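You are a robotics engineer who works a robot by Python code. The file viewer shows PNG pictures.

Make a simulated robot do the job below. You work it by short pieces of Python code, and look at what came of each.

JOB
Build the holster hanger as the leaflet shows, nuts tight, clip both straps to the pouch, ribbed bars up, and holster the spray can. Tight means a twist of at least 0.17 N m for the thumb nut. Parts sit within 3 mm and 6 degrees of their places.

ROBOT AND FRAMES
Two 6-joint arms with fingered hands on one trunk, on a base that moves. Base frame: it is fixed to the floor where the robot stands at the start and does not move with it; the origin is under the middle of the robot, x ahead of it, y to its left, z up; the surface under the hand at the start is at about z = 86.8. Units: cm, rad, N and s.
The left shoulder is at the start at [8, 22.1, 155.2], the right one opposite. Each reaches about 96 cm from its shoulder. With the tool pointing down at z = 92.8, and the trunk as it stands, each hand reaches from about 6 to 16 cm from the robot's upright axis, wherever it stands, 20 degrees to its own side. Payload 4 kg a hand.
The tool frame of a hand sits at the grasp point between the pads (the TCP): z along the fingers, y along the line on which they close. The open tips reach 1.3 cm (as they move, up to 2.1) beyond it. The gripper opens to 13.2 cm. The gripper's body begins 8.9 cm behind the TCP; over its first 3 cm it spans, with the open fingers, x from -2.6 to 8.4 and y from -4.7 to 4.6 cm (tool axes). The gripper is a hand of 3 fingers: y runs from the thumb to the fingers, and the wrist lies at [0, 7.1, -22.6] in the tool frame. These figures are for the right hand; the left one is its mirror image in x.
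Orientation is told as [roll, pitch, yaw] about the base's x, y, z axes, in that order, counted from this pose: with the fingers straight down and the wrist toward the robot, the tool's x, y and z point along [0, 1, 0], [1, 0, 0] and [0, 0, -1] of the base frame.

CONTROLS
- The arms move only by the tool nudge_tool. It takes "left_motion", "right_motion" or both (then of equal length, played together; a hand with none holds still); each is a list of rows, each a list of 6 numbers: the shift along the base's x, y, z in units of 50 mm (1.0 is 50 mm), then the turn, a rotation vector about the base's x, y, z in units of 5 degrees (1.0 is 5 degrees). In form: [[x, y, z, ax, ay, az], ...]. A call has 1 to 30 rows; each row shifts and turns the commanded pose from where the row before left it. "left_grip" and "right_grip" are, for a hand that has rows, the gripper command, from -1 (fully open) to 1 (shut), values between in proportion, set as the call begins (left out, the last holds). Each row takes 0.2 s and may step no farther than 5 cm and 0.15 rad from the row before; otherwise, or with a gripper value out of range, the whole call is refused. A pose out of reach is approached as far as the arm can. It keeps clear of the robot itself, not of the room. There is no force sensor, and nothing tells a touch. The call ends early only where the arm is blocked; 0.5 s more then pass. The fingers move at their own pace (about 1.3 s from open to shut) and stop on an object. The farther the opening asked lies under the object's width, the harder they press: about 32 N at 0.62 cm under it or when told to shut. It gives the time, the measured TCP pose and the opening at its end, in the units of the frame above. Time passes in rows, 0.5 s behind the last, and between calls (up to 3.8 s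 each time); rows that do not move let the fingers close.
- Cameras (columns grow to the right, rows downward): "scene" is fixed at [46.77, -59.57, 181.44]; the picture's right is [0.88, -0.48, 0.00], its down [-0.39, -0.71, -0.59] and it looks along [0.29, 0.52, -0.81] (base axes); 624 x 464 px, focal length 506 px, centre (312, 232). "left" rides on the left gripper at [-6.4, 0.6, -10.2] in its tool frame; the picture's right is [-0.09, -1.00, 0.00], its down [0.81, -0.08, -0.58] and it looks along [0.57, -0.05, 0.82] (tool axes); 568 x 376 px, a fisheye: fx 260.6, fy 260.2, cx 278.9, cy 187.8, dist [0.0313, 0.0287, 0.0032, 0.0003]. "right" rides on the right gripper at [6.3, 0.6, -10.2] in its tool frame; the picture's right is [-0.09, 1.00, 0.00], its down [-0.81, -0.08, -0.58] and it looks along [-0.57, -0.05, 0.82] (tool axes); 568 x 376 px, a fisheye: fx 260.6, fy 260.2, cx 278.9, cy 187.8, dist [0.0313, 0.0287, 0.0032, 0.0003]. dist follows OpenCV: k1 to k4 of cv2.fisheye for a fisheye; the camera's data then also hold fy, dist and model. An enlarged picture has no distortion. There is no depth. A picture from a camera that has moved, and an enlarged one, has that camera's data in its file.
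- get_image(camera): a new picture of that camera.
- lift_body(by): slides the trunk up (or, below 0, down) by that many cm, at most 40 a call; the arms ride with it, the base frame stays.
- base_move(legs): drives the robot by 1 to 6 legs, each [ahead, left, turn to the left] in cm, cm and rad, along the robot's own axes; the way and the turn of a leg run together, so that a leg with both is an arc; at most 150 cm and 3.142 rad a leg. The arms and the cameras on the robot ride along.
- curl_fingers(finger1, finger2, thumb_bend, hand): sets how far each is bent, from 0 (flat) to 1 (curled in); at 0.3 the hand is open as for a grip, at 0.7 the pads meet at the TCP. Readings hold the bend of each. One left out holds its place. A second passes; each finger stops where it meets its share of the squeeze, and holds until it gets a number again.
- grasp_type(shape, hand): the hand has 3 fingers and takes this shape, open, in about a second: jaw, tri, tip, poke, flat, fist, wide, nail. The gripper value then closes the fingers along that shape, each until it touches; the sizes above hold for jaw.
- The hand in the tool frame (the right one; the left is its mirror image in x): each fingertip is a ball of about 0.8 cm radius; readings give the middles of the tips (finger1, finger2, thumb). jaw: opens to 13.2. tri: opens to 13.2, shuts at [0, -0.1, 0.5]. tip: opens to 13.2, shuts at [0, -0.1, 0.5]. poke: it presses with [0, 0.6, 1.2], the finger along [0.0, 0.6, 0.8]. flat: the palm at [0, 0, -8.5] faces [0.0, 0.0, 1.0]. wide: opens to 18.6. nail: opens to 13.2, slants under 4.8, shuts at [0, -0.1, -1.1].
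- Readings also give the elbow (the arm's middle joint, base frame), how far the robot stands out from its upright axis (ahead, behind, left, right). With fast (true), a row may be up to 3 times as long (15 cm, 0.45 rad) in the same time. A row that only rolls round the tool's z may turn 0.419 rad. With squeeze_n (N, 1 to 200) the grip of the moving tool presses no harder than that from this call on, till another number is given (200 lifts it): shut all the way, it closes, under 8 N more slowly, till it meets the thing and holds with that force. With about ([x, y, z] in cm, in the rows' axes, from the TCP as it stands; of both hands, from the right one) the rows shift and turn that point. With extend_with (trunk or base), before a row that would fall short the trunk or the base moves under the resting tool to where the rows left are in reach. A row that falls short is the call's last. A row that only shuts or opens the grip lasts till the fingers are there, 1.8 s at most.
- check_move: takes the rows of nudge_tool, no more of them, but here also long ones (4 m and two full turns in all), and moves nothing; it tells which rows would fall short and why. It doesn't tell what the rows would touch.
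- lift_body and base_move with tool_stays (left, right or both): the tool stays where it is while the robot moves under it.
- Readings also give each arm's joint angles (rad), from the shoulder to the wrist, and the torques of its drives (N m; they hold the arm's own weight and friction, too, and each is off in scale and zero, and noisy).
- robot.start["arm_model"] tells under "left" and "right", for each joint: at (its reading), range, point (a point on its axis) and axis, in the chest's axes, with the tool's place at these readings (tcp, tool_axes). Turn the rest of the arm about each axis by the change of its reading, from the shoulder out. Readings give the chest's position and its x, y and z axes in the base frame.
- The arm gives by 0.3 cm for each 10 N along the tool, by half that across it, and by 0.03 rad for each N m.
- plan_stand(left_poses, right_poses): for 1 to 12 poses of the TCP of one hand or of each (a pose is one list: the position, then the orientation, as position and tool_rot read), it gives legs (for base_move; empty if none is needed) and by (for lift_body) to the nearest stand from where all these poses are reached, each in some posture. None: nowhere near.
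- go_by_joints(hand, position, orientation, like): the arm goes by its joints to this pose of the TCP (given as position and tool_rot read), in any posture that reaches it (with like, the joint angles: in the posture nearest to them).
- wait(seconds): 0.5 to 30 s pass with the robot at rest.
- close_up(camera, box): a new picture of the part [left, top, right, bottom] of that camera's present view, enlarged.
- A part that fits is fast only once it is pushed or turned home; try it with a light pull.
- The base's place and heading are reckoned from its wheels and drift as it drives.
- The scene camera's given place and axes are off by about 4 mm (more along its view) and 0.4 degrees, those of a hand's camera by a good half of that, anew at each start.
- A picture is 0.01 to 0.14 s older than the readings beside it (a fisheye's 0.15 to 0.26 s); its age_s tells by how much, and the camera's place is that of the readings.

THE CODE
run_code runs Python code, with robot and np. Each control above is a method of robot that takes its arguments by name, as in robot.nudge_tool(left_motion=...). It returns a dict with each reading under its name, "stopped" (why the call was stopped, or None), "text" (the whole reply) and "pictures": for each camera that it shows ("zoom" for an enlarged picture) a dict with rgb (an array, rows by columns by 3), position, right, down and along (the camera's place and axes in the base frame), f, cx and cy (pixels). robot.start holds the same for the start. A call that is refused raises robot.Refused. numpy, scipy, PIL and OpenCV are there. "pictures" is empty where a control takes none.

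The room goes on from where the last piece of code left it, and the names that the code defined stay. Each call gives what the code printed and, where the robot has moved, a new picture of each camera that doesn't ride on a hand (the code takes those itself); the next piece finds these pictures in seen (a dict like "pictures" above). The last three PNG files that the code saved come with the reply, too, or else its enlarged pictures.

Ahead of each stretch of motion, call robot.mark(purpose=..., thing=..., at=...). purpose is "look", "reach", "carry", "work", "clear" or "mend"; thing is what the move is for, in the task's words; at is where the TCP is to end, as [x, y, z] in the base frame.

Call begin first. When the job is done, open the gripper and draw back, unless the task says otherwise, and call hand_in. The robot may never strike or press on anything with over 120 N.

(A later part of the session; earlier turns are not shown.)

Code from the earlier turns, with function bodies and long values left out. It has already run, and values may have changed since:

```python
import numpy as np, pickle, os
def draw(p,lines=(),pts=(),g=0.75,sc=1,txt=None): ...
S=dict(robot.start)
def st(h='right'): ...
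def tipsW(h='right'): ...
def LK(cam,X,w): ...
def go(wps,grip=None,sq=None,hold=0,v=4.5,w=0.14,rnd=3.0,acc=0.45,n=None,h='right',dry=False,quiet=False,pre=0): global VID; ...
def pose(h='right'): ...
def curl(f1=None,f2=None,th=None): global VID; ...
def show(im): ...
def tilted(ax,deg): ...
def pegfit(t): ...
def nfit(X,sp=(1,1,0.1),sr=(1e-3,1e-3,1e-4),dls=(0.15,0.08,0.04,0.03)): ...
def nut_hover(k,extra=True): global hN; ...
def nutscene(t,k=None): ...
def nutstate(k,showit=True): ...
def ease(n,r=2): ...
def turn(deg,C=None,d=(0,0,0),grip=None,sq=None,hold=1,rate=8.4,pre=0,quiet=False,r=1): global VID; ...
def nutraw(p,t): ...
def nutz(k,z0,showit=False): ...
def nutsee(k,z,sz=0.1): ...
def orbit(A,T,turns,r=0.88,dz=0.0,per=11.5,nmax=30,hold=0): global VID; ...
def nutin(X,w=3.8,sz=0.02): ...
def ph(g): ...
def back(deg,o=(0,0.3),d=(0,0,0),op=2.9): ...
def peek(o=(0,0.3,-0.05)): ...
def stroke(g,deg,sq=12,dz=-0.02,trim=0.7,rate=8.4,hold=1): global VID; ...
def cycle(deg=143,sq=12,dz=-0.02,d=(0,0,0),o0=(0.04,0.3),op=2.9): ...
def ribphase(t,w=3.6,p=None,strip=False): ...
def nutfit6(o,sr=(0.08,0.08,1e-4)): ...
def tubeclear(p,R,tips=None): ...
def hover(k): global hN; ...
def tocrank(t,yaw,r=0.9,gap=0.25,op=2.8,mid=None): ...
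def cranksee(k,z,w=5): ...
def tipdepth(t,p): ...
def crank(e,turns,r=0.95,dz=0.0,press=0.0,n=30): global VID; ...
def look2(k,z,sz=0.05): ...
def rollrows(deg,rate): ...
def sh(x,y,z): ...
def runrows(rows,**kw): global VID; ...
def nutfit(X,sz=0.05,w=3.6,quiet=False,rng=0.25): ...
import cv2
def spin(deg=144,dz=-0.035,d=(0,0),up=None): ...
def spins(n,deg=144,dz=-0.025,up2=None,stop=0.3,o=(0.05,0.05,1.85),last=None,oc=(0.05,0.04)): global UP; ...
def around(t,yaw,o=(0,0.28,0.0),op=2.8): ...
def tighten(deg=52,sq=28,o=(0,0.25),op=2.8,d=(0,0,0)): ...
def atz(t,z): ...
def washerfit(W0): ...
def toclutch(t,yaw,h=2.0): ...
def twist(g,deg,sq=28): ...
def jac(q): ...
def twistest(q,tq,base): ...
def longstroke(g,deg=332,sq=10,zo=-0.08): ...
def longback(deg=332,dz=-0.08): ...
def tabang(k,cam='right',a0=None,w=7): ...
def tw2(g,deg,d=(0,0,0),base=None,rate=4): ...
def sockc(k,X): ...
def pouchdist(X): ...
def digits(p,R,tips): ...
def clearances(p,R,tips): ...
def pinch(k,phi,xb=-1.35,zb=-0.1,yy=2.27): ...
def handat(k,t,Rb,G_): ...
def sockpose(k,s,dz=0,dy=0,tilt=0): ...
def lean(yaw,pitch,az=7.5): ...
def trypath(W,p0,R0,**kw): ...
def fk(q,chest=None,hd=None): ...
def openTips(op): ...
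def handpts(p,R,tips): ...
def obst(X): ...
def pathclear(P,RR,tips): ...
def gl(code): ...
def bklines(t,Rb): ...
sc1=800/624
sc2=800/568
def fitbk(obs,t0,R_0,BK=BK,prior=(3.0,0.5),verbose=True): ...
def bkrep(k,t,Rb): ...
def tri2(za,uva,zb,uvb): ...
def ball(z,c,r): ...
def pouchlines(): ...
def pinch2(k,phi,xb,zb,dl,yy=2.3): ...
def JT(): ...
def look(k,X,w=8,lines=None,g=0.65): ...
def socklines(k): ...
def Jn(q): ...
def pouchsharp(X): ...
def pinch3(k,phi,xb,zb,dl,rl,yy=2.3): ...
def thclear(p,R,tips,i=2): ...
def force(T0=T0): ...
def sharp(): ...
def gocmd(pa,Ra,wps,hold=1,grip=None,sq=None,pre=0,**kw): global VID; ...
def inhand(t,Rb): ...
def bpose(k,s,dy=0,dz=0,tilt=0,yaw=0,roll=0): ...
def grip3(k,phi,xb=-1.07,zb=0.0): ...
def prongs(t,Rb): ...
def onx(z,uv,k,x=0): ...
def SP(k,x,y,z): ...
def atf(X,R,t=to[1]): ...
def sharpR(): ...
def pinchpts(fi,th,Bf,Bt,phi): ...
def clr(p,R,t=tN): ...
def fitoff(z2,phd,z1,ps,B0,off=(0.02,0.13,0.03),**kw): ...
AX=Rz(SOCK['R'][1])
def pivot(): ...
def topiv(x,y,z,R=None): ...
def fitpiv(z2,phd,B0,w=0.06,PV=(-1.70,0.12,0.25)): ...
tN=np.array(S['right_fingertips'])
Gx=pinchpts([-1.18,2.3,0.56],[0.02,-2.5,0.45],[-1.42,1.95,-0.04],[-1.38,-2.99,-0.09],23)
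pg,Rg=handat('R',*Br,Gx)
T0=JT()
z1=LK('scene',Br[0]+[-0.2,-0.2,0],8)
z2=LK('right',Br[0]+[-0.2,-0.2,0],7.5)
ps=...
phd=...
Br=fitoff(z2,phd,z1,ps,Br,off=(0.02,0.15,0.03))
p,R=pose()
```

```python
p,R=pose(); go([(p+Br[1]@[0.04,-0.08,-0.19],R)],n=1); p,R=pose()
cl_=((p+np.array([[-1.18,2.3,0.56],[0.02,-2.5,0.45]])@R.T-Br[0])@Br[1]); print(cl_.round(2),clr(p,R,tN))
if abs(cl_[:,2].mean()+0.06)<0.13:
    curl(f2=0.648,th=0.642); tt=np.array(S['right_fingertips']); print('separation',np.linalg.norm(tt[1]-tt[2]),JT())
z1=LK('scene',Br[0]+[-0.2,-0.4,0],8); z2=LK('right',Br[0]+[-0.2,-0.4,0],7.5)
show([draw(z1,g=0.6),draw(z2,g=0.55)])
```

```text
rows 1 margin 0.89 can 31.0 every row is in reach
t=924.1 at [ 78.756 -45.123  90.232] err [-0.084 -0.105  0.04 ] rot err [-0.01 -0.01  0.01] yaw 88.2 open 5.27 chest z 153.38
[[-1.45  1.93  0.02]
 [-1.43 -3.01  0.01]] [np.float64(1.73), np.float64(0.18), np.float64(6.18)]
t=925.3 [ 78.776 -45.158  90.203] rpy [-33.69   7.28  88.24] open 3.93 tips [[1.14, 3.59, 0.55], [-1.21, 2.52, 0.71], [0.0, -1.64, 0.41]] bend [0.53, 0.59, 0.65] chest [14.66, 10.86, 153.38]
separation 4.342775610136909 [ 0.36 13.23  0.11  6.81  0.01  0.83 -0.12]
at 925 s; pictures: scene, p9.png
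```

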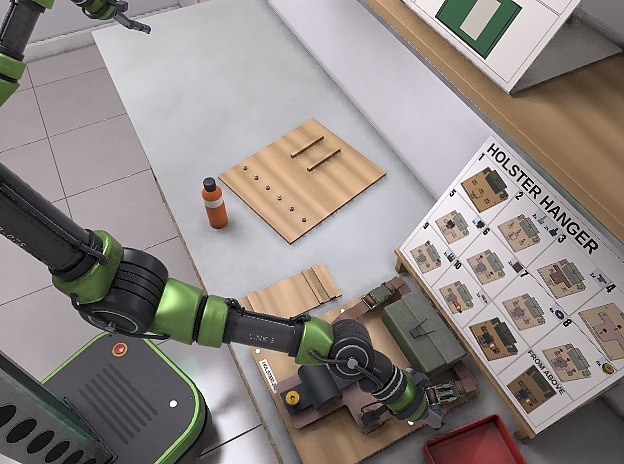

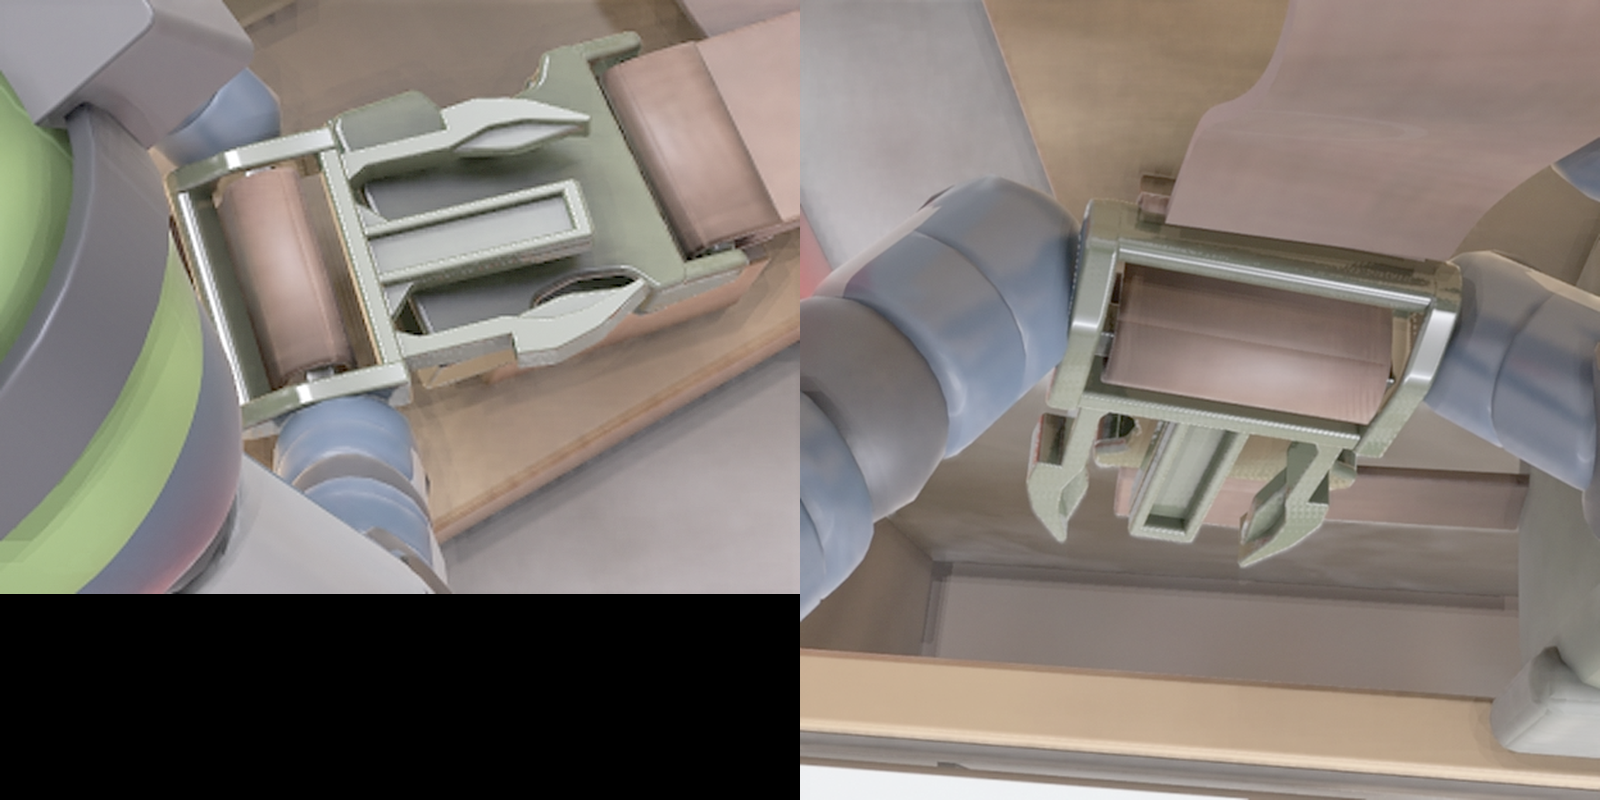

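```python
ps={'shL':(329,129),'shR':(406,380),'tpL':(588,118),'tpR':(642,280),'baL':(441,110),'baR':(521,350),'reL':(166,177),'reR':(243,420)}
phd={'shL':(581,456),'shR':(246,404),'tpL':(441,566),'tpR':(262,541),'baL':(527,506),'baR':(231,466),'reL':(660,285),'reR':(288,215)}
Br=fitoff(z2,phd,z1,ps,Br,off=(0.02,0.15,0.03)); bkrep('R',*Br); print(((tipsW()-Br[0])@Br[1]).round(2))
za=LK('scene',tipsW()[2]+[0,0.6,0.3],3.5); zb=LK('right',(tipsW()[2]+tipsW()[1])/2,6)
show([draw(za,g=0.5),draw(zb,g=0.5)])
```

```text
res [ 4.1 -1.1  5.4  1.9  3.3  1.6  0.3  3.6  5.6 -0.7  5.6  0.3  5.2  1.6  7.1  5.3  1.9  1.2  3.7  6.5  1.9  1.4  3.1  5.9  0.3  2.1  0.1  7.9  1.1  3.3  0.4
 11.6]
R shoulder rel. slot [-0.43 -0.53  0.87] roll -0.9 tilt 15.5 yaw -8.1 tips [array([2.68, 0.09, 1.68]), array([ 2.37, -1.99,  1.71])]
[[-3.89  2.42 -0.68]
 [-1.4   2.2  -0.02]
 [-1.15 -2.14 -0.05]]
at 925 s; pictures: p10.png
```

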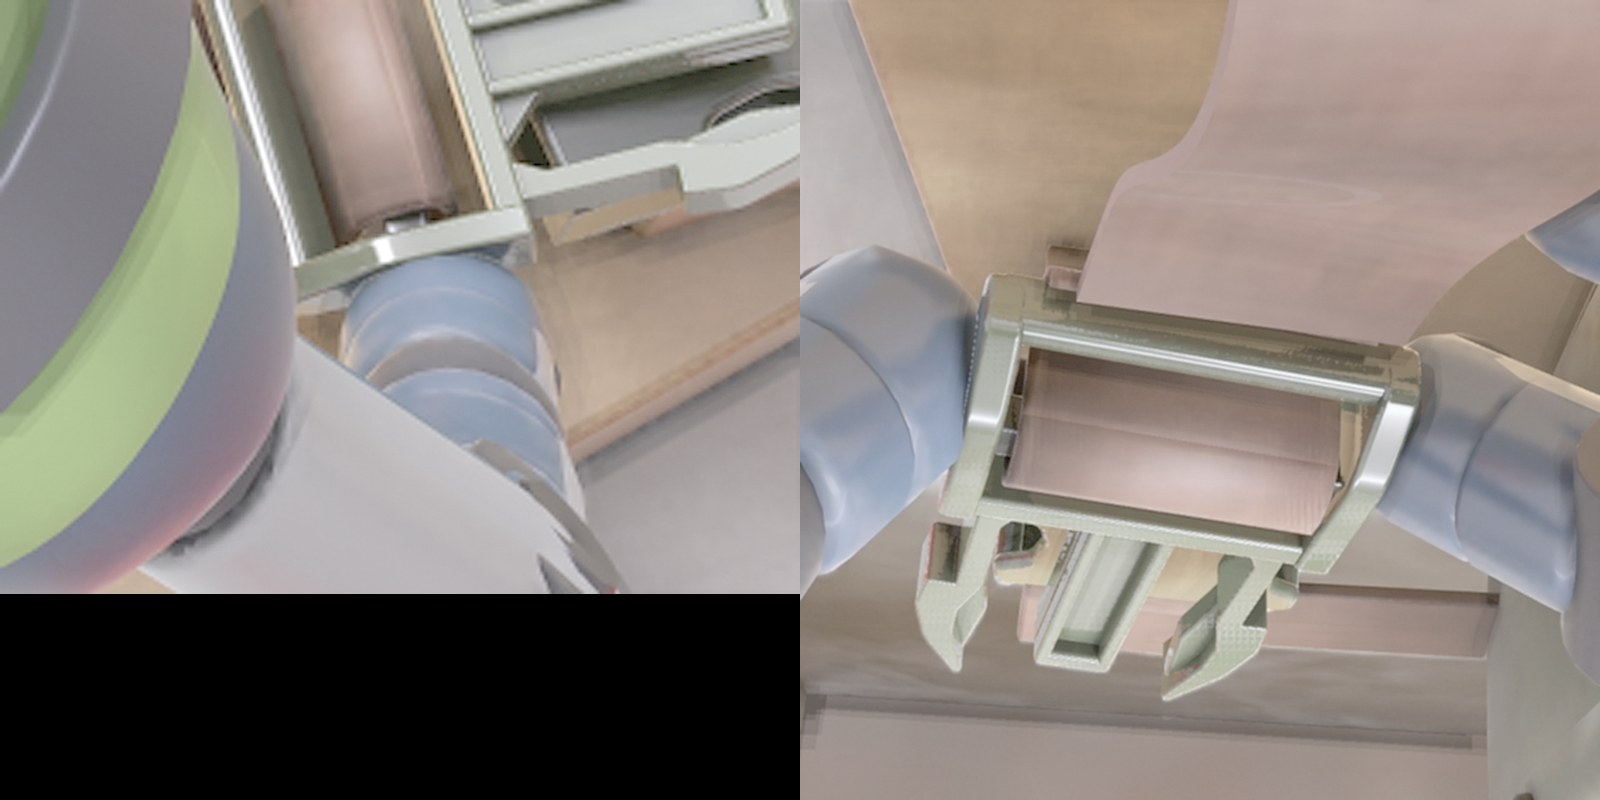

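```python
Br=fitoff(z2,phd,z1,ps,Br,off=(0.04,0.27,0.06)); bkrep('R',*Br); print(((tipsW()-Br[0])@Br[1]).round(2))
GH=inhand(*Br); tN=np.array(S['right_fingertips'])
W=[handat('R',*bpose('R',*a_),GH) for a_ in ((-1.9,-0.4,0.9,11,-4,0),(-3.5,-0.15,0.62,5,-1,0),(-3.5,-0.1,0.0,2,0,0))]
for p,R in W: print(p,clr(p,R,tN),clearances(p,R,tN))
robot.mark(purpose='carry',thing='strap buckle',at=W[-1][0].tolist())
go(W,v=0.65,w=0.07,rnd=[0.5,0.25],hold=1); st(); print(JT(),pivot()); tt=np.array(S['right_fingertips']); print('separation',np.linalg.norm(tt[1]-tt[2]))
Bx=bpose('R',-3.5,-0.1,0,2)
z2=LK('right',SP('R',-2.4,0,0),7); z1=LK('scene',SP('R',-2.2,-0.3,0),8)
show([draw(z1,g=0.55),draw(z2,g=0.5),draw(z1,bklines(*Bx)[:3]+prongs(*Bx)+socklines('R'),g=0.55),draw(z2,bklines(*Bx)[:3]+prongs(*Bx)+socklines('R'),g=0.5)])
```

```text
res [ 1.3 -1.8  2.6  0.7  0.7  0.8 -2.2  2.4  2.9 -1.5  3.  -0.8  2.3  1.   4.2  4.3  0.9 -1.7  2.8  3.6  0.8 -1.7  2.1  2.8 -0.8 -1.  -0.8  4.9  0.1  0.4 -0.4
  8.8]
R shoulder rel. slot [-0.42 -0.58  0.85] roll -0.7 tilt 15.4 yaw -8.0 tips [array([2.69, 0.04, 1.67]), array([ 2.39, -2.04,  1.69])]
[[-3.9   2.47 -0.67]
 [-1.41  2.25 -0.01]
 [-1.17 -2.09 -0.02]]
[ 77.361 -44.798  90.389] [np.float64(3.46), np.float64(1.45), np.float64(5.02)] pouch [np.float64(3.53), np.float64(1.73), np.float64(5.37)] board 0.86 cam z 94.0
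[ 75.863 -44.314  90.306] [np.float64(5.28), np.float64(2.97), np.float64(5.52)] pouch [np.float64(5.29), np.float64(3.09), np.float64(5.88)] board 0.97 cam z 95.1
[ 75.887 -44.302  89.783] [np.float64(5.37), np.float64(3.0), np.float64(5.48)] pouch [np.float64(5.38), np.float64(3.12), np.float64(5.83)] board 0.55 cam z 95.1
rows 9 margin 0.84 can 31.1 every row is in reach
t=927.4 at [ 76.078 -44.23   89.752] err [ 0.191  0.072 -0.032] rot err [-0.31 -0.19 -0.1 ] yaw 97.2 open 3.82 chest z 153.38
t=927.4 [ 76.078 -44.23   89.752] rpy [-21.31   2.46  97.23] open 3.82 tips [[1.14, 3.59, 0.55], [-1.22, 2.76, 0.9], [0.03, -1.59, 0.37]] bend [0.53, 0.58, 0.65] chest [14.69, 10.85, 153.38]
[-0.33 14.87  0.24  6.66 -0.27  0.46 -0.06] [-4.642  0.23  -0.172]
separation 4.55696170710266
at 927 s; pictures: scene, p11.png
```

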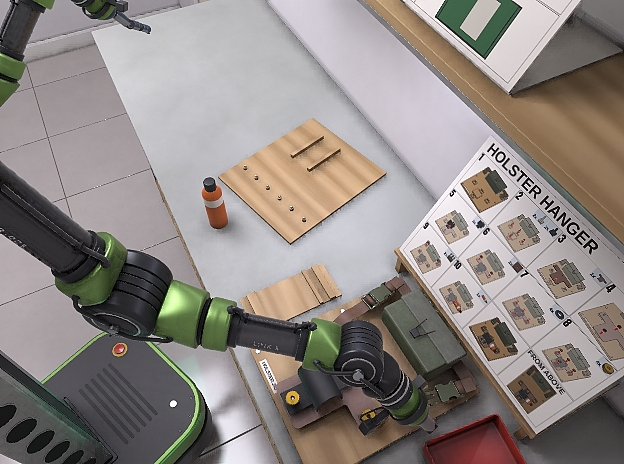

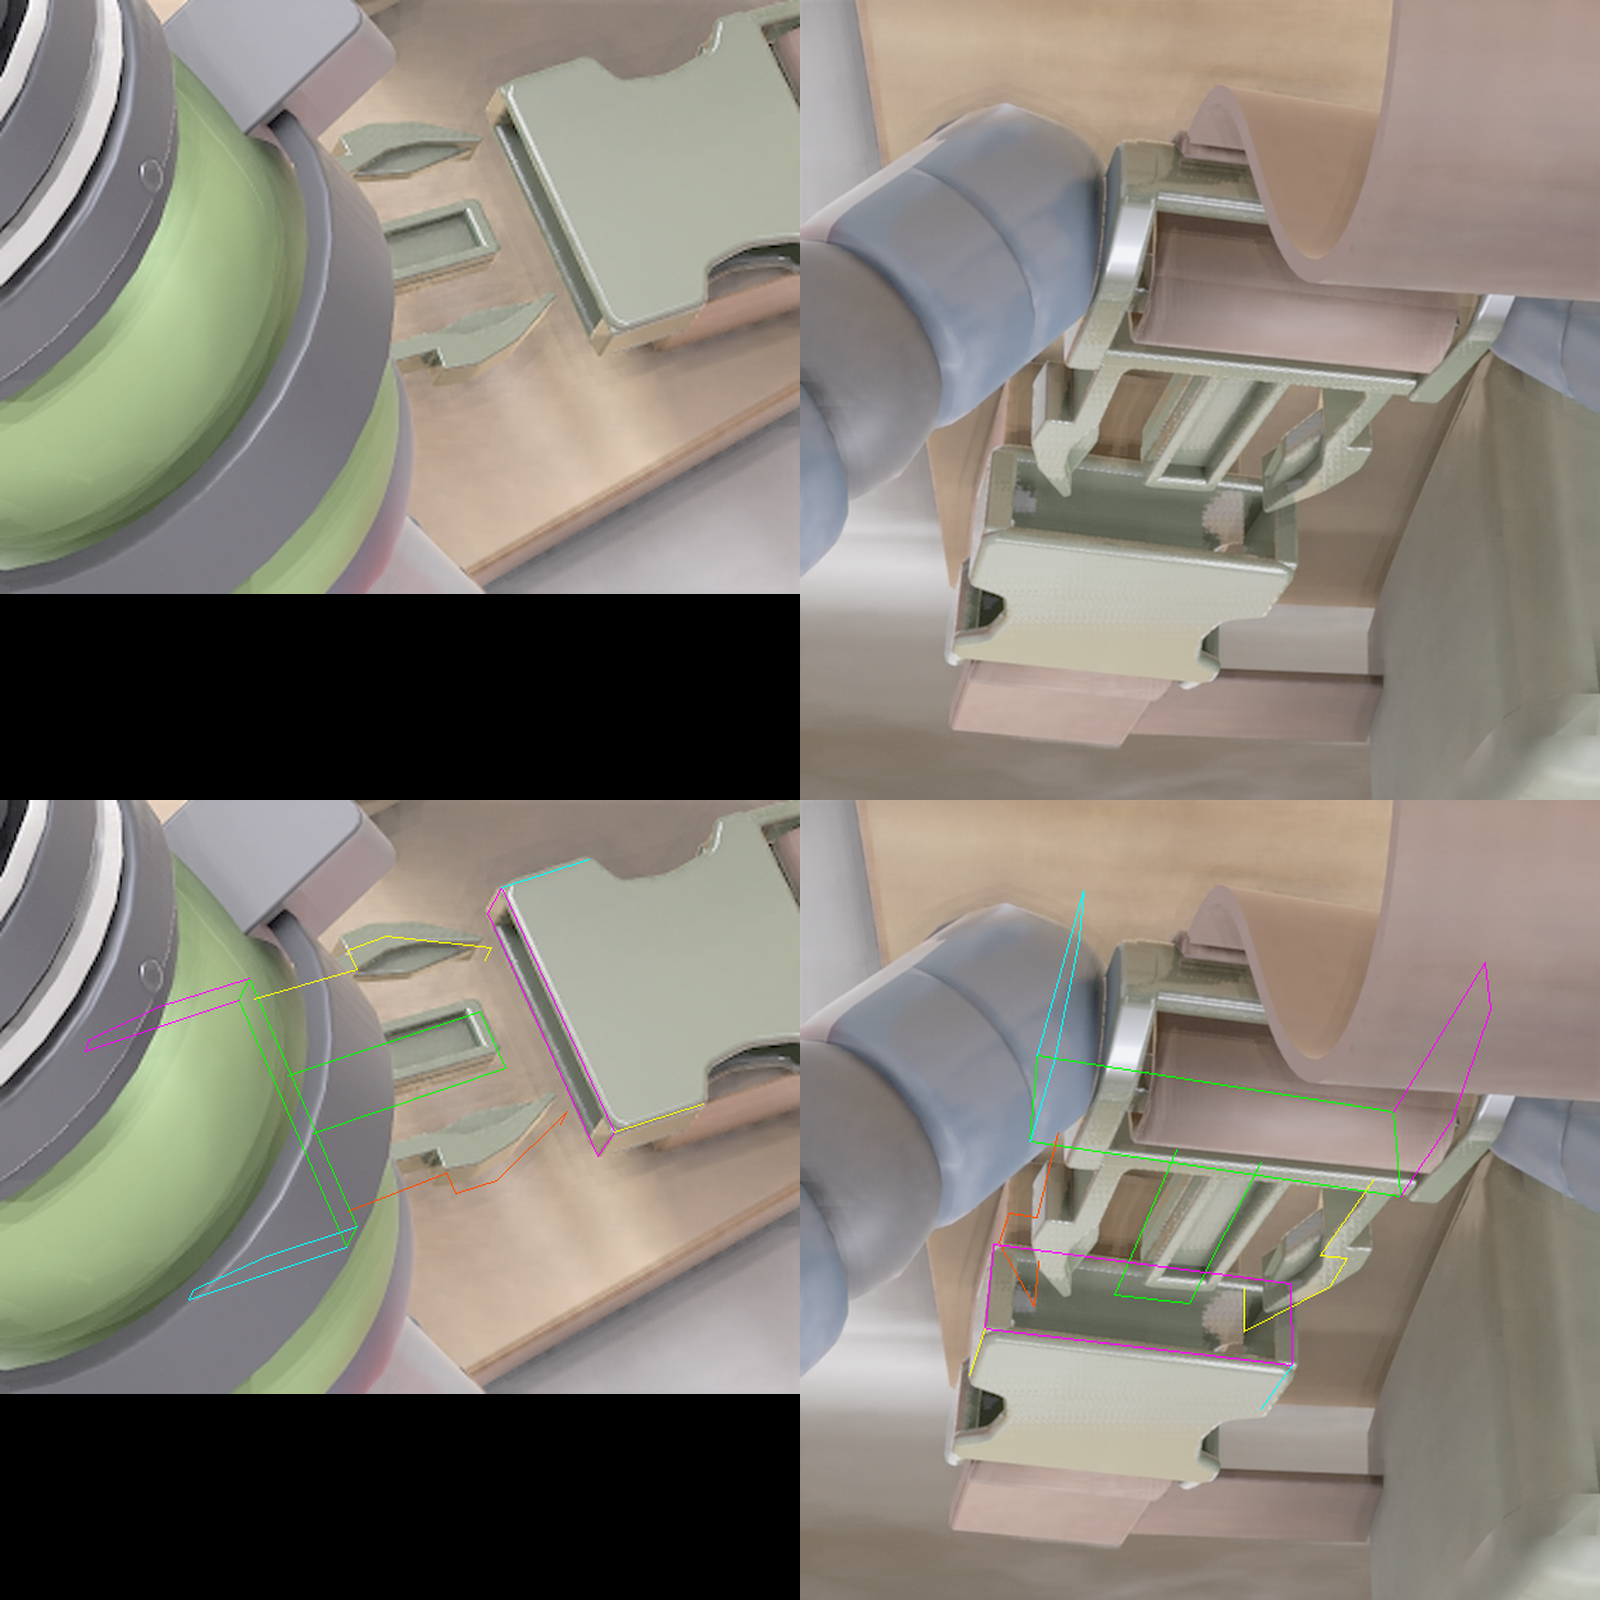

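```python
ps={'tpL':(481,138),'tpR':(556,295),'baL':(340,135),'baR':(443,364)}
phd={'shL':(623,402),'shR':(266,363),'tpL':(465,512),'tpR':(268,497),'baL':(571,450),'baR':(232,438),'reR':(320,165)}
for k in ps:
    X1,X2=tri2(z1,np.array(ps[k])/sc1,z2,np.array(phd[k])/sc2); print(k,(sockc('R',X2)+[0,0,0.475]).round(2),np.round(X2-X1,2))
for n_,a_,b_ in (('top +y',(501,88),(497,567)),('top -y',(614,332),(184,532)),('bot -y',(598,354),(192,447)),('bot +y',(486,111),(495,483))):
    X1,X2=tri2(z1,np.array(a_)/sc1,z2,np.array(b_)/sc2); print(n_,(sockc('R',X2)+[0,0,0.475]).round(2),np.round(X2-X1,2))
Bn=fitoff(z2,phd,z1,ps,Bx,off=(0.01,0.05,0.01)); bkrep('R',*Bn); print(((tipsW()-Bn[0])@Bn[1]).round(2))
zm=LK('right',SP('R',-0.3,0.1,0),4.2); zs=LK('scene',SP('R',-0.5,0,0.1),4.5)
show([draw(zm,g=0.42),draw(zs,g=0.5)])
```

```text
tpL [-0.41  1.19  0.1 ] [-0.   -0.02 -0.  ]
tpR [-0.4  -0.86  0.21] [0.01 0.03 0.01]
baL [-2.12  1.74  0.18] [ 0.   -0.01 -0.  ]
baR [-2.25 -1.49  0.6 ] [-0.03 -0.13 -0.03]
top +y [-0.03  1.64  0.49] [-0.    0.03  0.  ]
top -y [-0.02 -1.62  0.52] [-0.01 -0.03 -0.01]
bot -y [-0.01 -1.63 -0.45] [-0.01 -0.06 -0.01]
bot +y [ 0.    1.64 -0.5 ] [-0.   -0.01 -0.  ]
res [ 5.1 -2.  -2.2  1.6 -0.   1.3 -5.1  2.7  0.  -1.2  2.8 -6.4 -0.7  3.   0.4 -2.1  0.  -0.4 -0.8 -1.4  1.4  3. ]
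R shoulder rel. slot [-3.51  0.16  0.03] roll -4.6 tilt -1.3 yaw -1.1 tips [array([-0.4 ,  1.14, -0.13]), array([-0.43, -0.95,  0.04])]
[[-3.7   2.32 -0.78]
 [-1.26  2.34 -0.15]
 [-0.99 -2.2  -0.29]]
at 927 s; pictures: p0.png
```

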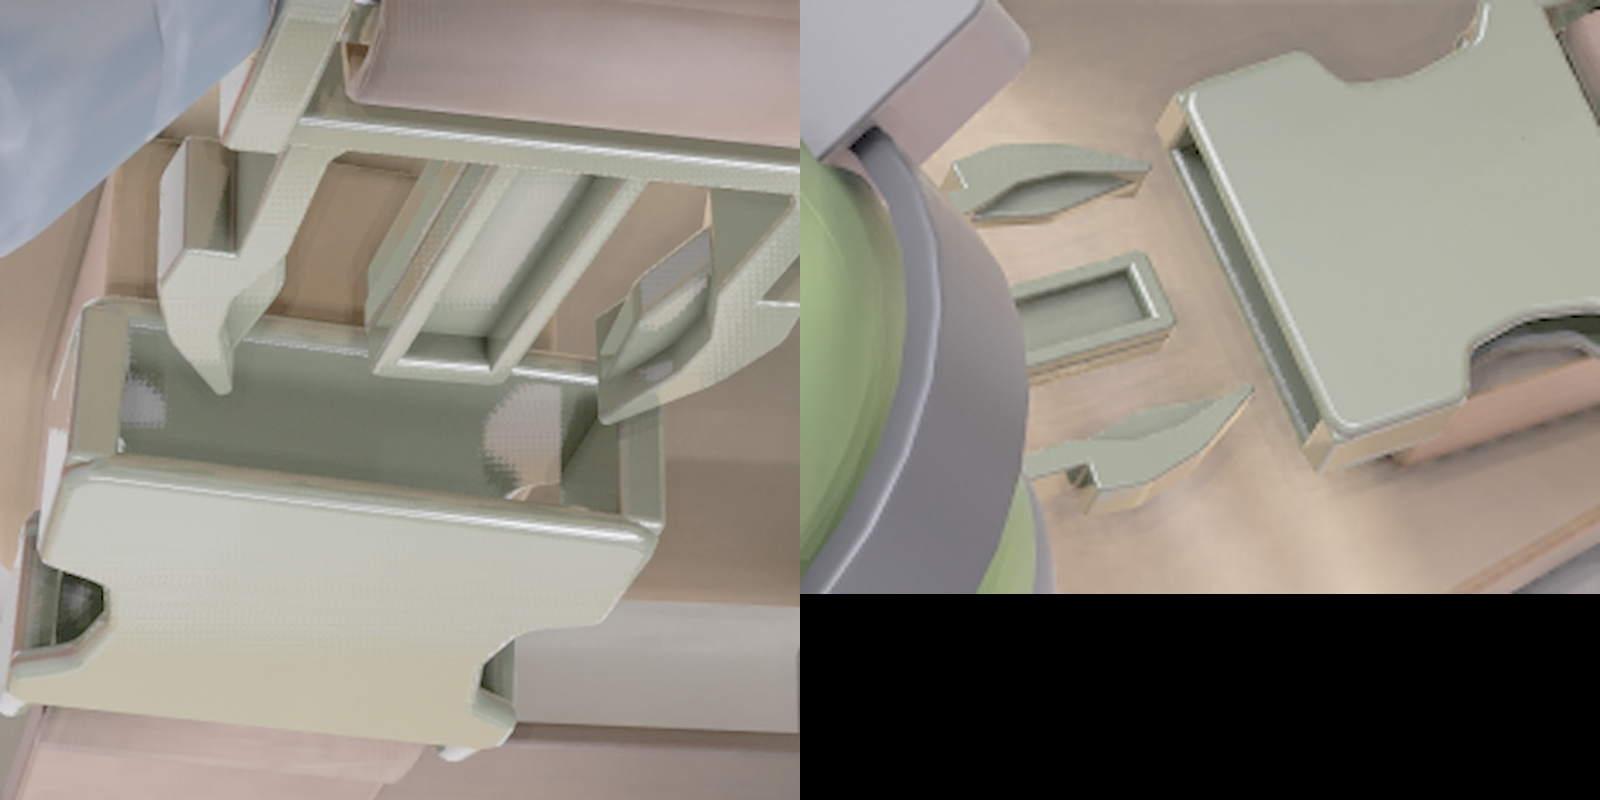

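```python
Bn=bpose('R',-3.51,0.19,0.03,-2.3,-0.7,-3.6); bkrep('R',*Bn)
GH=inhand(*Bn)
W=[handat('R',*bpose('R',s_,0.0,-0.03,0.9),GH) for s_ in (-3.48,-2.5)]
robot.mark(purpose='work',thing='strap buckle',at=handat('R',*bpose('R',0),GH)[0].tolist())
T0=JT(); go(W,v=0.3,w=0.04,rnd=0.05,hold=1); st(); print((force(T0)[0]@AX).round(1),pivot()); tt=np.array(S['right_fingertips']); print('separation',np.linalg.norm(tt[1]-tt[2]))
zm=LK('right',SP('R',-1.5,0.1,0),6.5); zs=LK('scene',SP('R',-0.8,0,0.1),5.5)
show([draw(zm,g=0.45),draw(zs,g=0.5)])
```

```text
R shoulder rel. slot [-3.51  0.19  0.03] roll -3.6 tilt -2.3 yaw -0.7 tips [array([-0.4 ,  1.2 , -0.16]), array([-0.42, -0.9 , -0.03])]
rows 8 margin 0.81 can 31.7 every row is in reach
t=929.6 at [ 76.925 -44.717  89.577] err [-0.094 -0.057  0.028] rot err [-0.06  0.13  0.24] yaw 98.0 open 3.45 chest z 153.33
t=929.6 [ 76.925 -44.717  89.577] rpy [-25.55   0.23  98.03] open 3.45 tips [[1.14, 3.59, 0.55], [-1.19, 2.54, 0.71], [-0.02, -1.21, 0.22]] bend [0.53, 0.59, 0.66] chest [14.56, 10.94, 153.33]
[-2.8  1.7  1.7] [-3.791  0.021 -0.109]
separation 3.9587245420716
at 930 s; pictures: scene, p1.png
```

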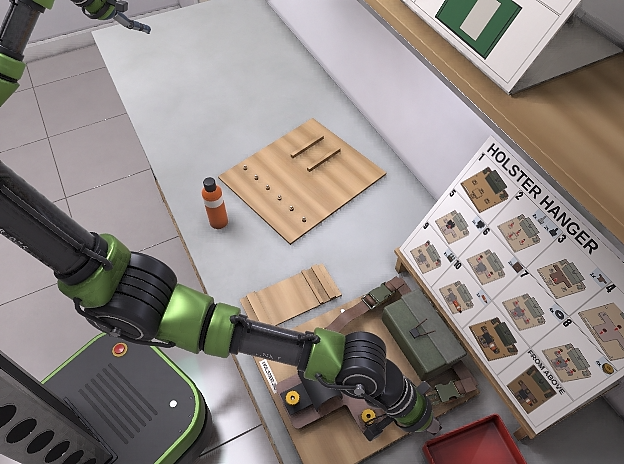

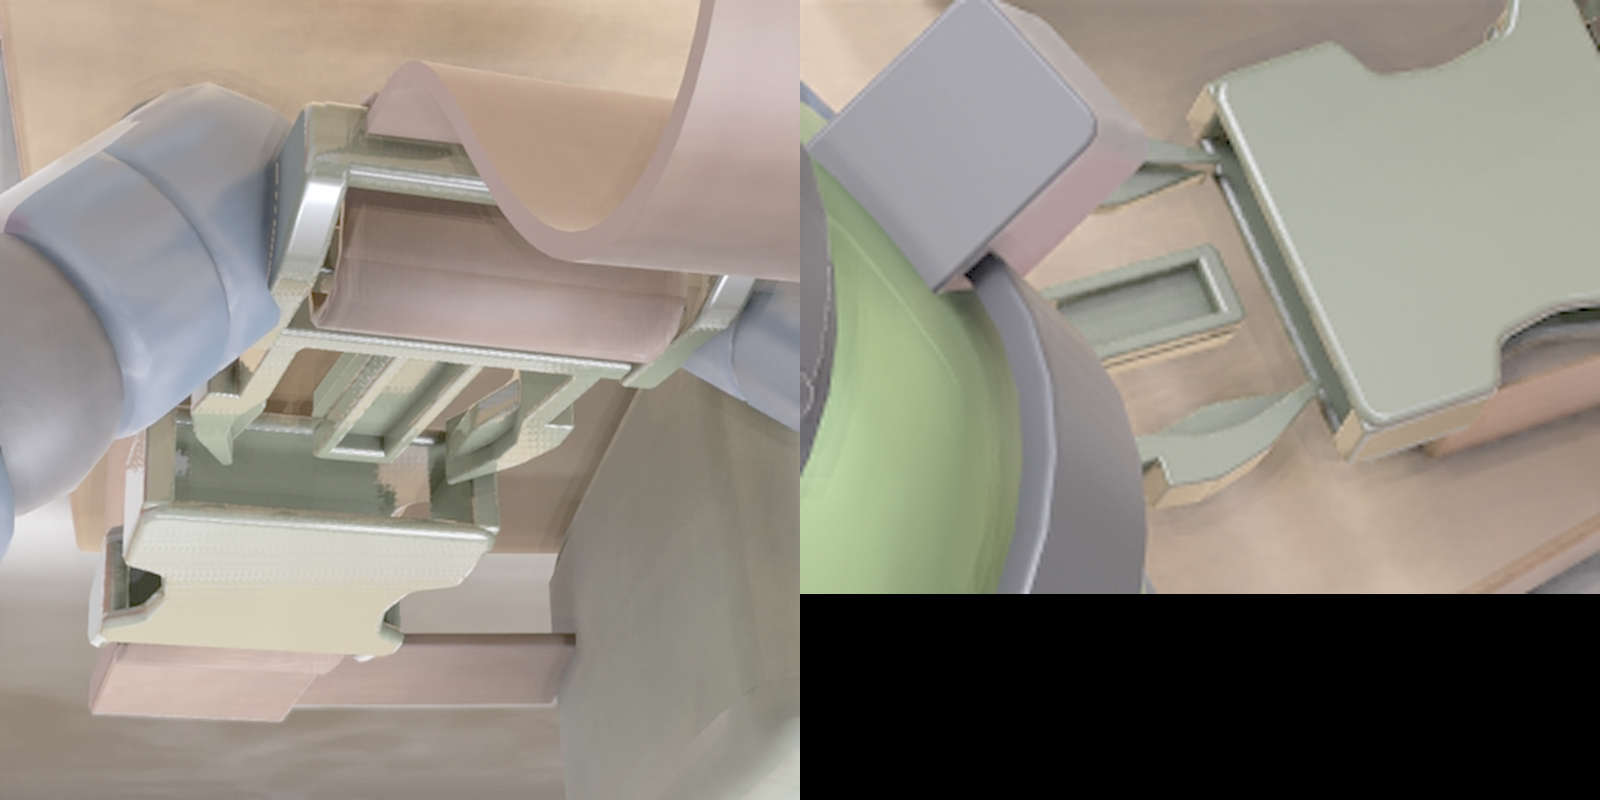

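```python
z1,z2=zs,zm
ps={'tpL':(414,163),'tpR':(513,384),'baR':(365,485)}
phd={'shL':(655,386),'shR':(240,362),'tpL':(450,484),'tpR':(227,464),'baL':(574,430),'baR':(192,415),'reR':(303,133)}
for k in ps:
    X1,X2=tri2(z1,np.array(ps[k])/sc1,z2,np.array(phd[k])/sc2); print(k,(sockc('R',X2)+[0,0,0.475]).round(2),np.round(X2-X1,2))
for n_,a_,b_ in (('bar +y',(415,245),(385,462)),('bar -y',(443,303),(314,456)),('top +y',(408,85),(499,530)),('top -y',(560,428),(141,510)),('bot -y',(550,460),(148,406))):
    X1,X2=tri2(z1,np.array(a_)/sc1,z2,np.array(b_)/sc2); print(n_,(sockc('R',X2)+[0,0,0.475]).round(2),np.round(X2-X1,2))
Bn=fitoff(z2,phd,z1,ps,bpose('R',-3.1,0,0,-4),off=(0.0,0.0,0.0)); bkrep('R',*Bn); print(((tipsW()-Bn[0])@Bn[1]).round(2))
zm=LK('right',SP('R',-0.3,0.1,0),4.2); zs=LK('scene',SP('R',-0.2,0,0.0),3.5)
show([draw(zm,g=0.42),draw(zs,g=0.45),draw(z2,bklines(*Bn)[:3]+prongs(*Bn)+socklines('R'),g=0.45),draw(z1,prongs(*Bn)+socklines('R'),g=0.5)])
```

```text
tpL [-0.18  0.97  0.19] [ 0.   -0.07 -0.01]
tpR [-0.2  -1.11  0.18] [-0.01 -0.09 -0.02]
baR [-1.96 -1.73  0.6 ] [-0.03 -0.19 -0.04]
bar +y [-0.48  0.27  0.16] [ 0.   -0.1  -0.02]
bar -y [-0.45 -0.38  0.15] [-0.01 -0.2  -0.04]
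top +y [-0.02  1.48  0.54] [ 0.01 -0.14 -0.02]
top -y [-0.14 -1.85  0.65] [-0.04 -0.24 -0.05]
bot -y [ 0.01 -1.8  -0.42] [-0.04 -0.2  -0.04]
res [ 1.4 -1.2 -2.4 -3.2  2.9  1.6 -1.2  5.2  2.9 -1.7  5.1 -4.9  0.9  5.7  0.4  0.2  3.1  3.3  1.6  5.5]
R shoulder rel. slot [-3.31 -0.04  0.22] roll -2.0 tilt -3.7 yaw -0.5 tips [array([-0.21,  0.99, -0.02]), array([-0.22, -1.11,  0.05])]
[[-2.88  2.28 -1.28]
 [-0.54  2.04 -0.27]
 [-0.38 -1.91 -0.44]]
at 934 s; pictures: p2.png
```

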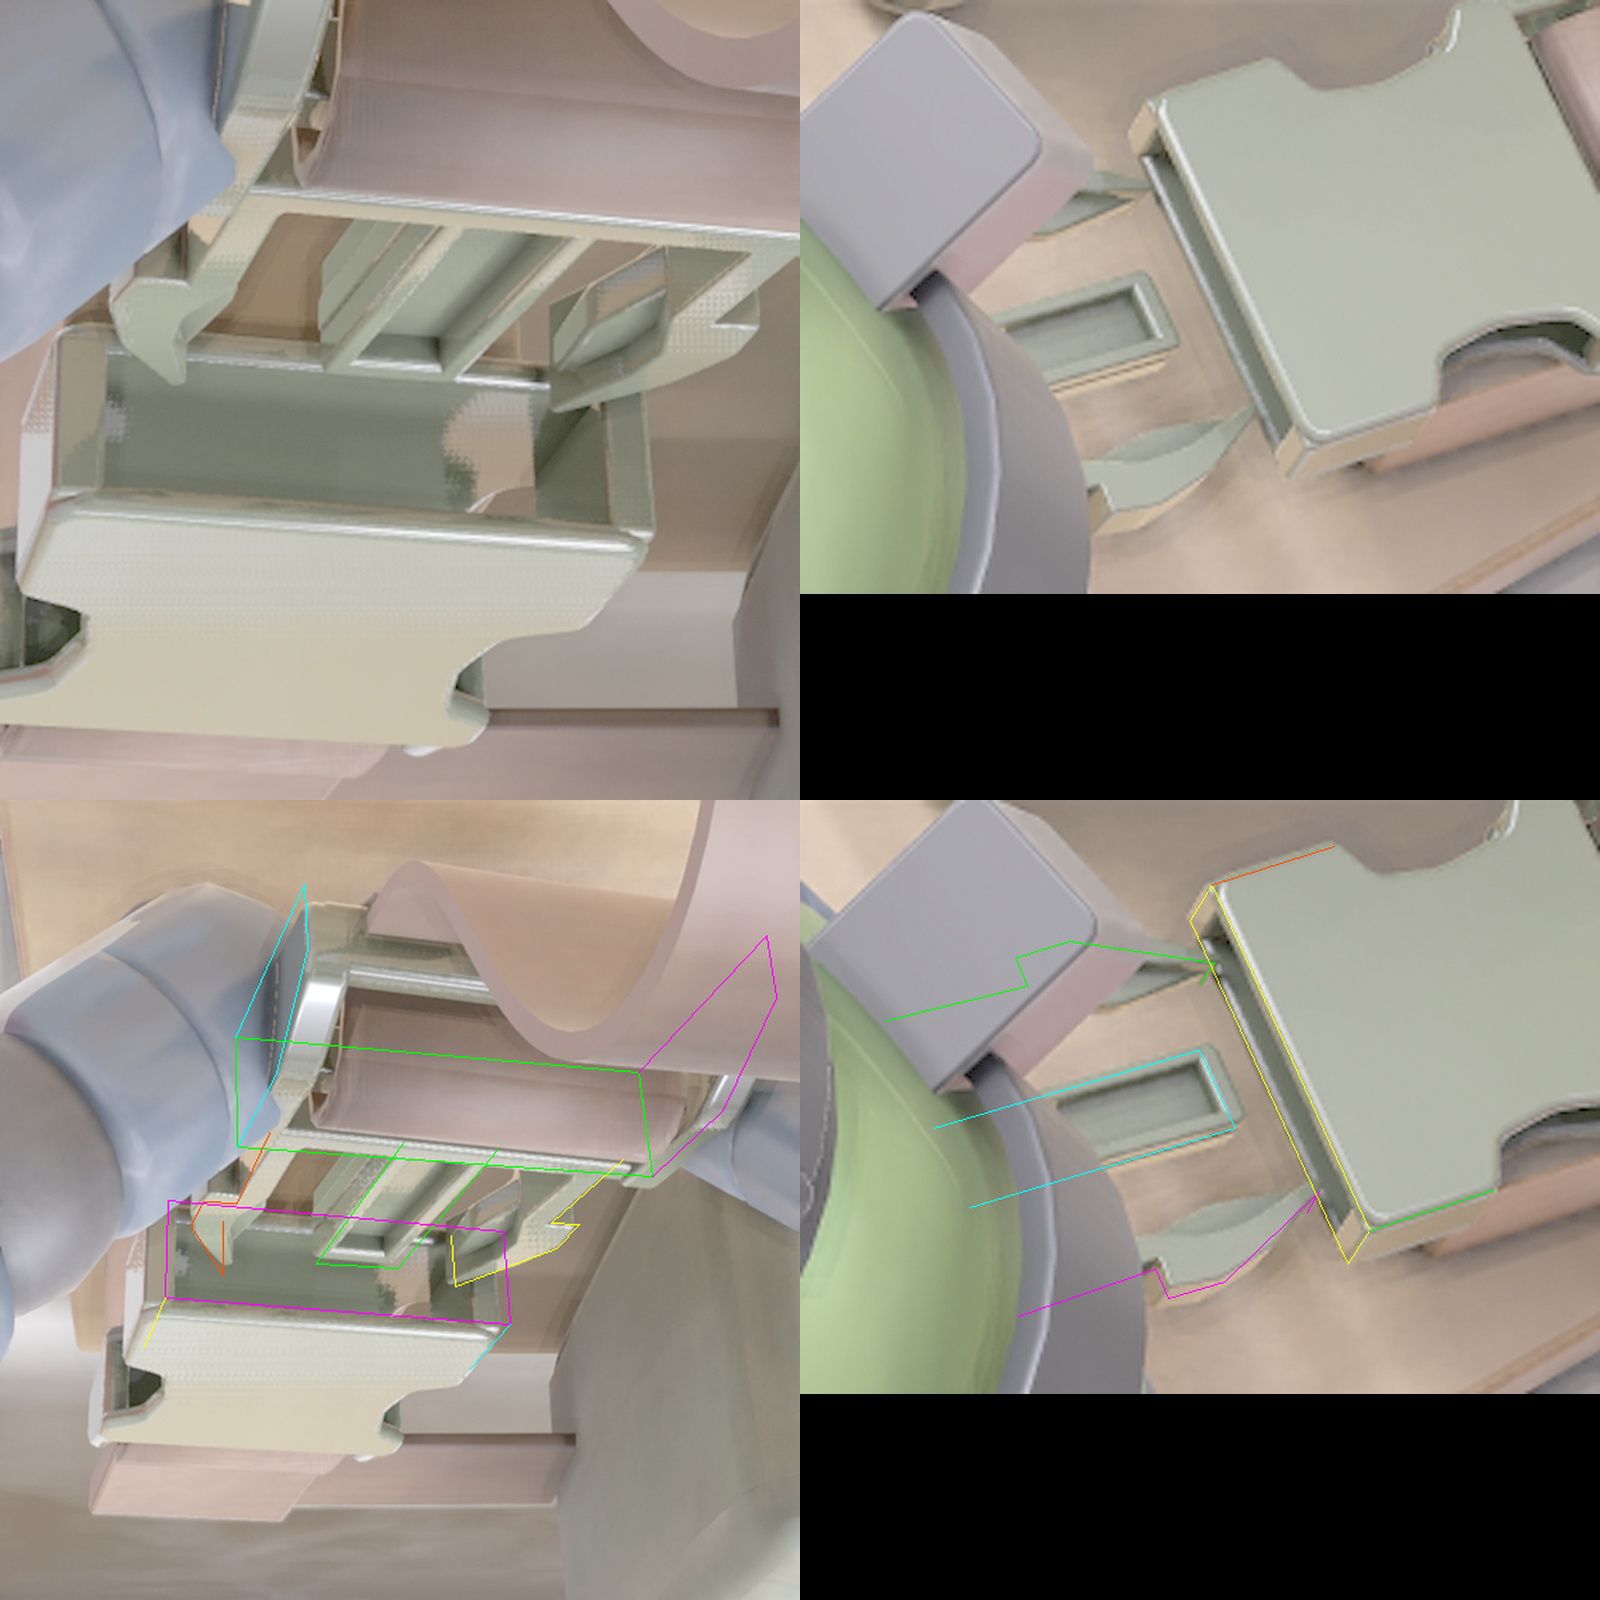

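```python
ZM0,ZS0=zm,zs
def trk(a,pt,b,r=30,s=110):
    g=lambda z:cv2.GaussianBlur(cv2.cvtColor(z['rgb'],cv2.COLOR_RGB2GRAY).astype(np.float32),(0,0),1.2)
    A,B=g(a),g(b); u,v=np.round(pt).astype(int); Tm=A[v-r:v+r+1,u-r:u+r+1]
    u0,v0=max(0,u-r-s),max(0,v-r-s); M=cv2.matchTemplate(B[v0:v+r+s+1,u0:u+r+s+1],Tm,cv2.TM_CCOEFF_NORMED)
    j,i=np.unravel_index(M.argmax(),M.shape); return np.array([u0+i+r-u,v0+j+r-v],float)+pt,float(M.max())
def T3(zs_,a_,zm_,b_):
    X1,X2=tri2(zs_,a_,zm_,b_); return sockc('R',X2)+[0,0,0.475],np.linalg.norm(X2-X1)
FS={'bar':((330,318),(400,358),30,28),'sock':((357,103),(640,530),26,26)}
tip0=[T3(ZS0,np.array(a_)/sc1,ZM0,np.array(b_)/sc2)[0] for a_,b_ in (((350,186),(555,410)),((452,406),(178,383)))]
mo0=np.array([onx(ZM0,np.array(uv)/sc2,'R') for uv in ((105,347),(598,388),(100,487),(612,527))])
top0=[T3(ZS0,np.array(a_)/sc1,ZM0,np.array(b_)/sc2)[0] for a_,b_ in (((357,100),(655,535)),((505,443),(55,497)))]
print('tips',np.round(tip0,2).tolist(),'mouth',mo0.round(2).tolist(),'top',np.round(top0,2).tolist())
rel0=np.mean(tip0,0)-mo0.mean(0)-[0,0,0.28]; print('tip centre rel. mouth centre',rel0.round(2))
F0={k:T3(ZS0,np.array(v[0])/sc1,ZM0,np.array(v[1])/sc2)[0] for k,v in FS.items()}
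def tipsnow():
    zm=LK('right',SP('R',-0.3,0.1,0),4.2); zs=LK('scene',SP('R',-0.2,0,0.0),3.5); d={}; q=[]
    for k,(a_,b_,ra,rb) in FS.items():
        ua,ca=trk(ZS0,np.array(a_)/sc1,zs,ra); ub,cb=trk(ZM0,np.array(b_)/sc2,zm,rb); X,g_=T3(zs,ua,zm,ub); d[k]=X-F0[k]; q+=[round(ca,2),round(cb,2)]
    rel=rel0+d['bar']-d['sock']; print('match',q,'bar',d['bar'].round(2),'sock',d['sock'].round(2),'rel',rel.round(2)); return rel,min(q),zm,zs
rel,q_,zm,zs=tipsnow()
if q_>0.75:
    p,R=pose(); d=np.array([-0.3,0,0.09])-rel; d[0]=min(d[0],0); print('move',d)
    go([(p+AX@d,R)],n=2); st(); rel,q_,zm,zs=tipsnow()
show([draw(zm,g=0.42),draw(zs,g=0.45)])
```

```text
tips [[-0.17, 1.01, -0.05], [-0.17, -1.08, -0.01]] mouth [[0.0, -1.45, -0.27], [0.0, 1.33, -0.28], [0.0, -1.45, 0.54], [0.0, 1.36, 0.55]] top [[0.01, 1.61, 0.57], [-0.09, -1.7, 0.65]]
tip centre rel. mouth centre [-0.17  0.02 -0.44]
match [0.93, 0.88, 1.0, 0.99] bar [-0.06  0.07 -0.39] sock [0. 0. 0.] rel [-0.23  0.09 -0.83]
move [-0.074 -0.09   0.925]
rows 2 margin 0.82 can 32.3 every row is in reach
t=938.5 at [ 76.902 -44.733  90.482] err [ 0.068  0.056 -0.02 ] rot err [ 0.04  0.09 -0.14] yaw 97.9 open 3.53 chest z 153.33
t=938.5 [ 76.902 -44.733  90.482] rpy [-25.44   0.17  97.8 ] open 3.53 tips [[1.14, 3.59, 0.55], [-1.17, 2.65, 0.74], [-0.05, -1.27, 0.19]] bend [0.53, 0.58, 0.66] chest [14.61, 10.93, 153.33]
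match [0.96, 0.85, 1.0, 0.99] bar [-0.12  0.06  0.44] sock [-0.02 -0.01  0.06] rel [-0.27  0.09 -0.06]
at 939 s; pictures: scene, p3.png
```

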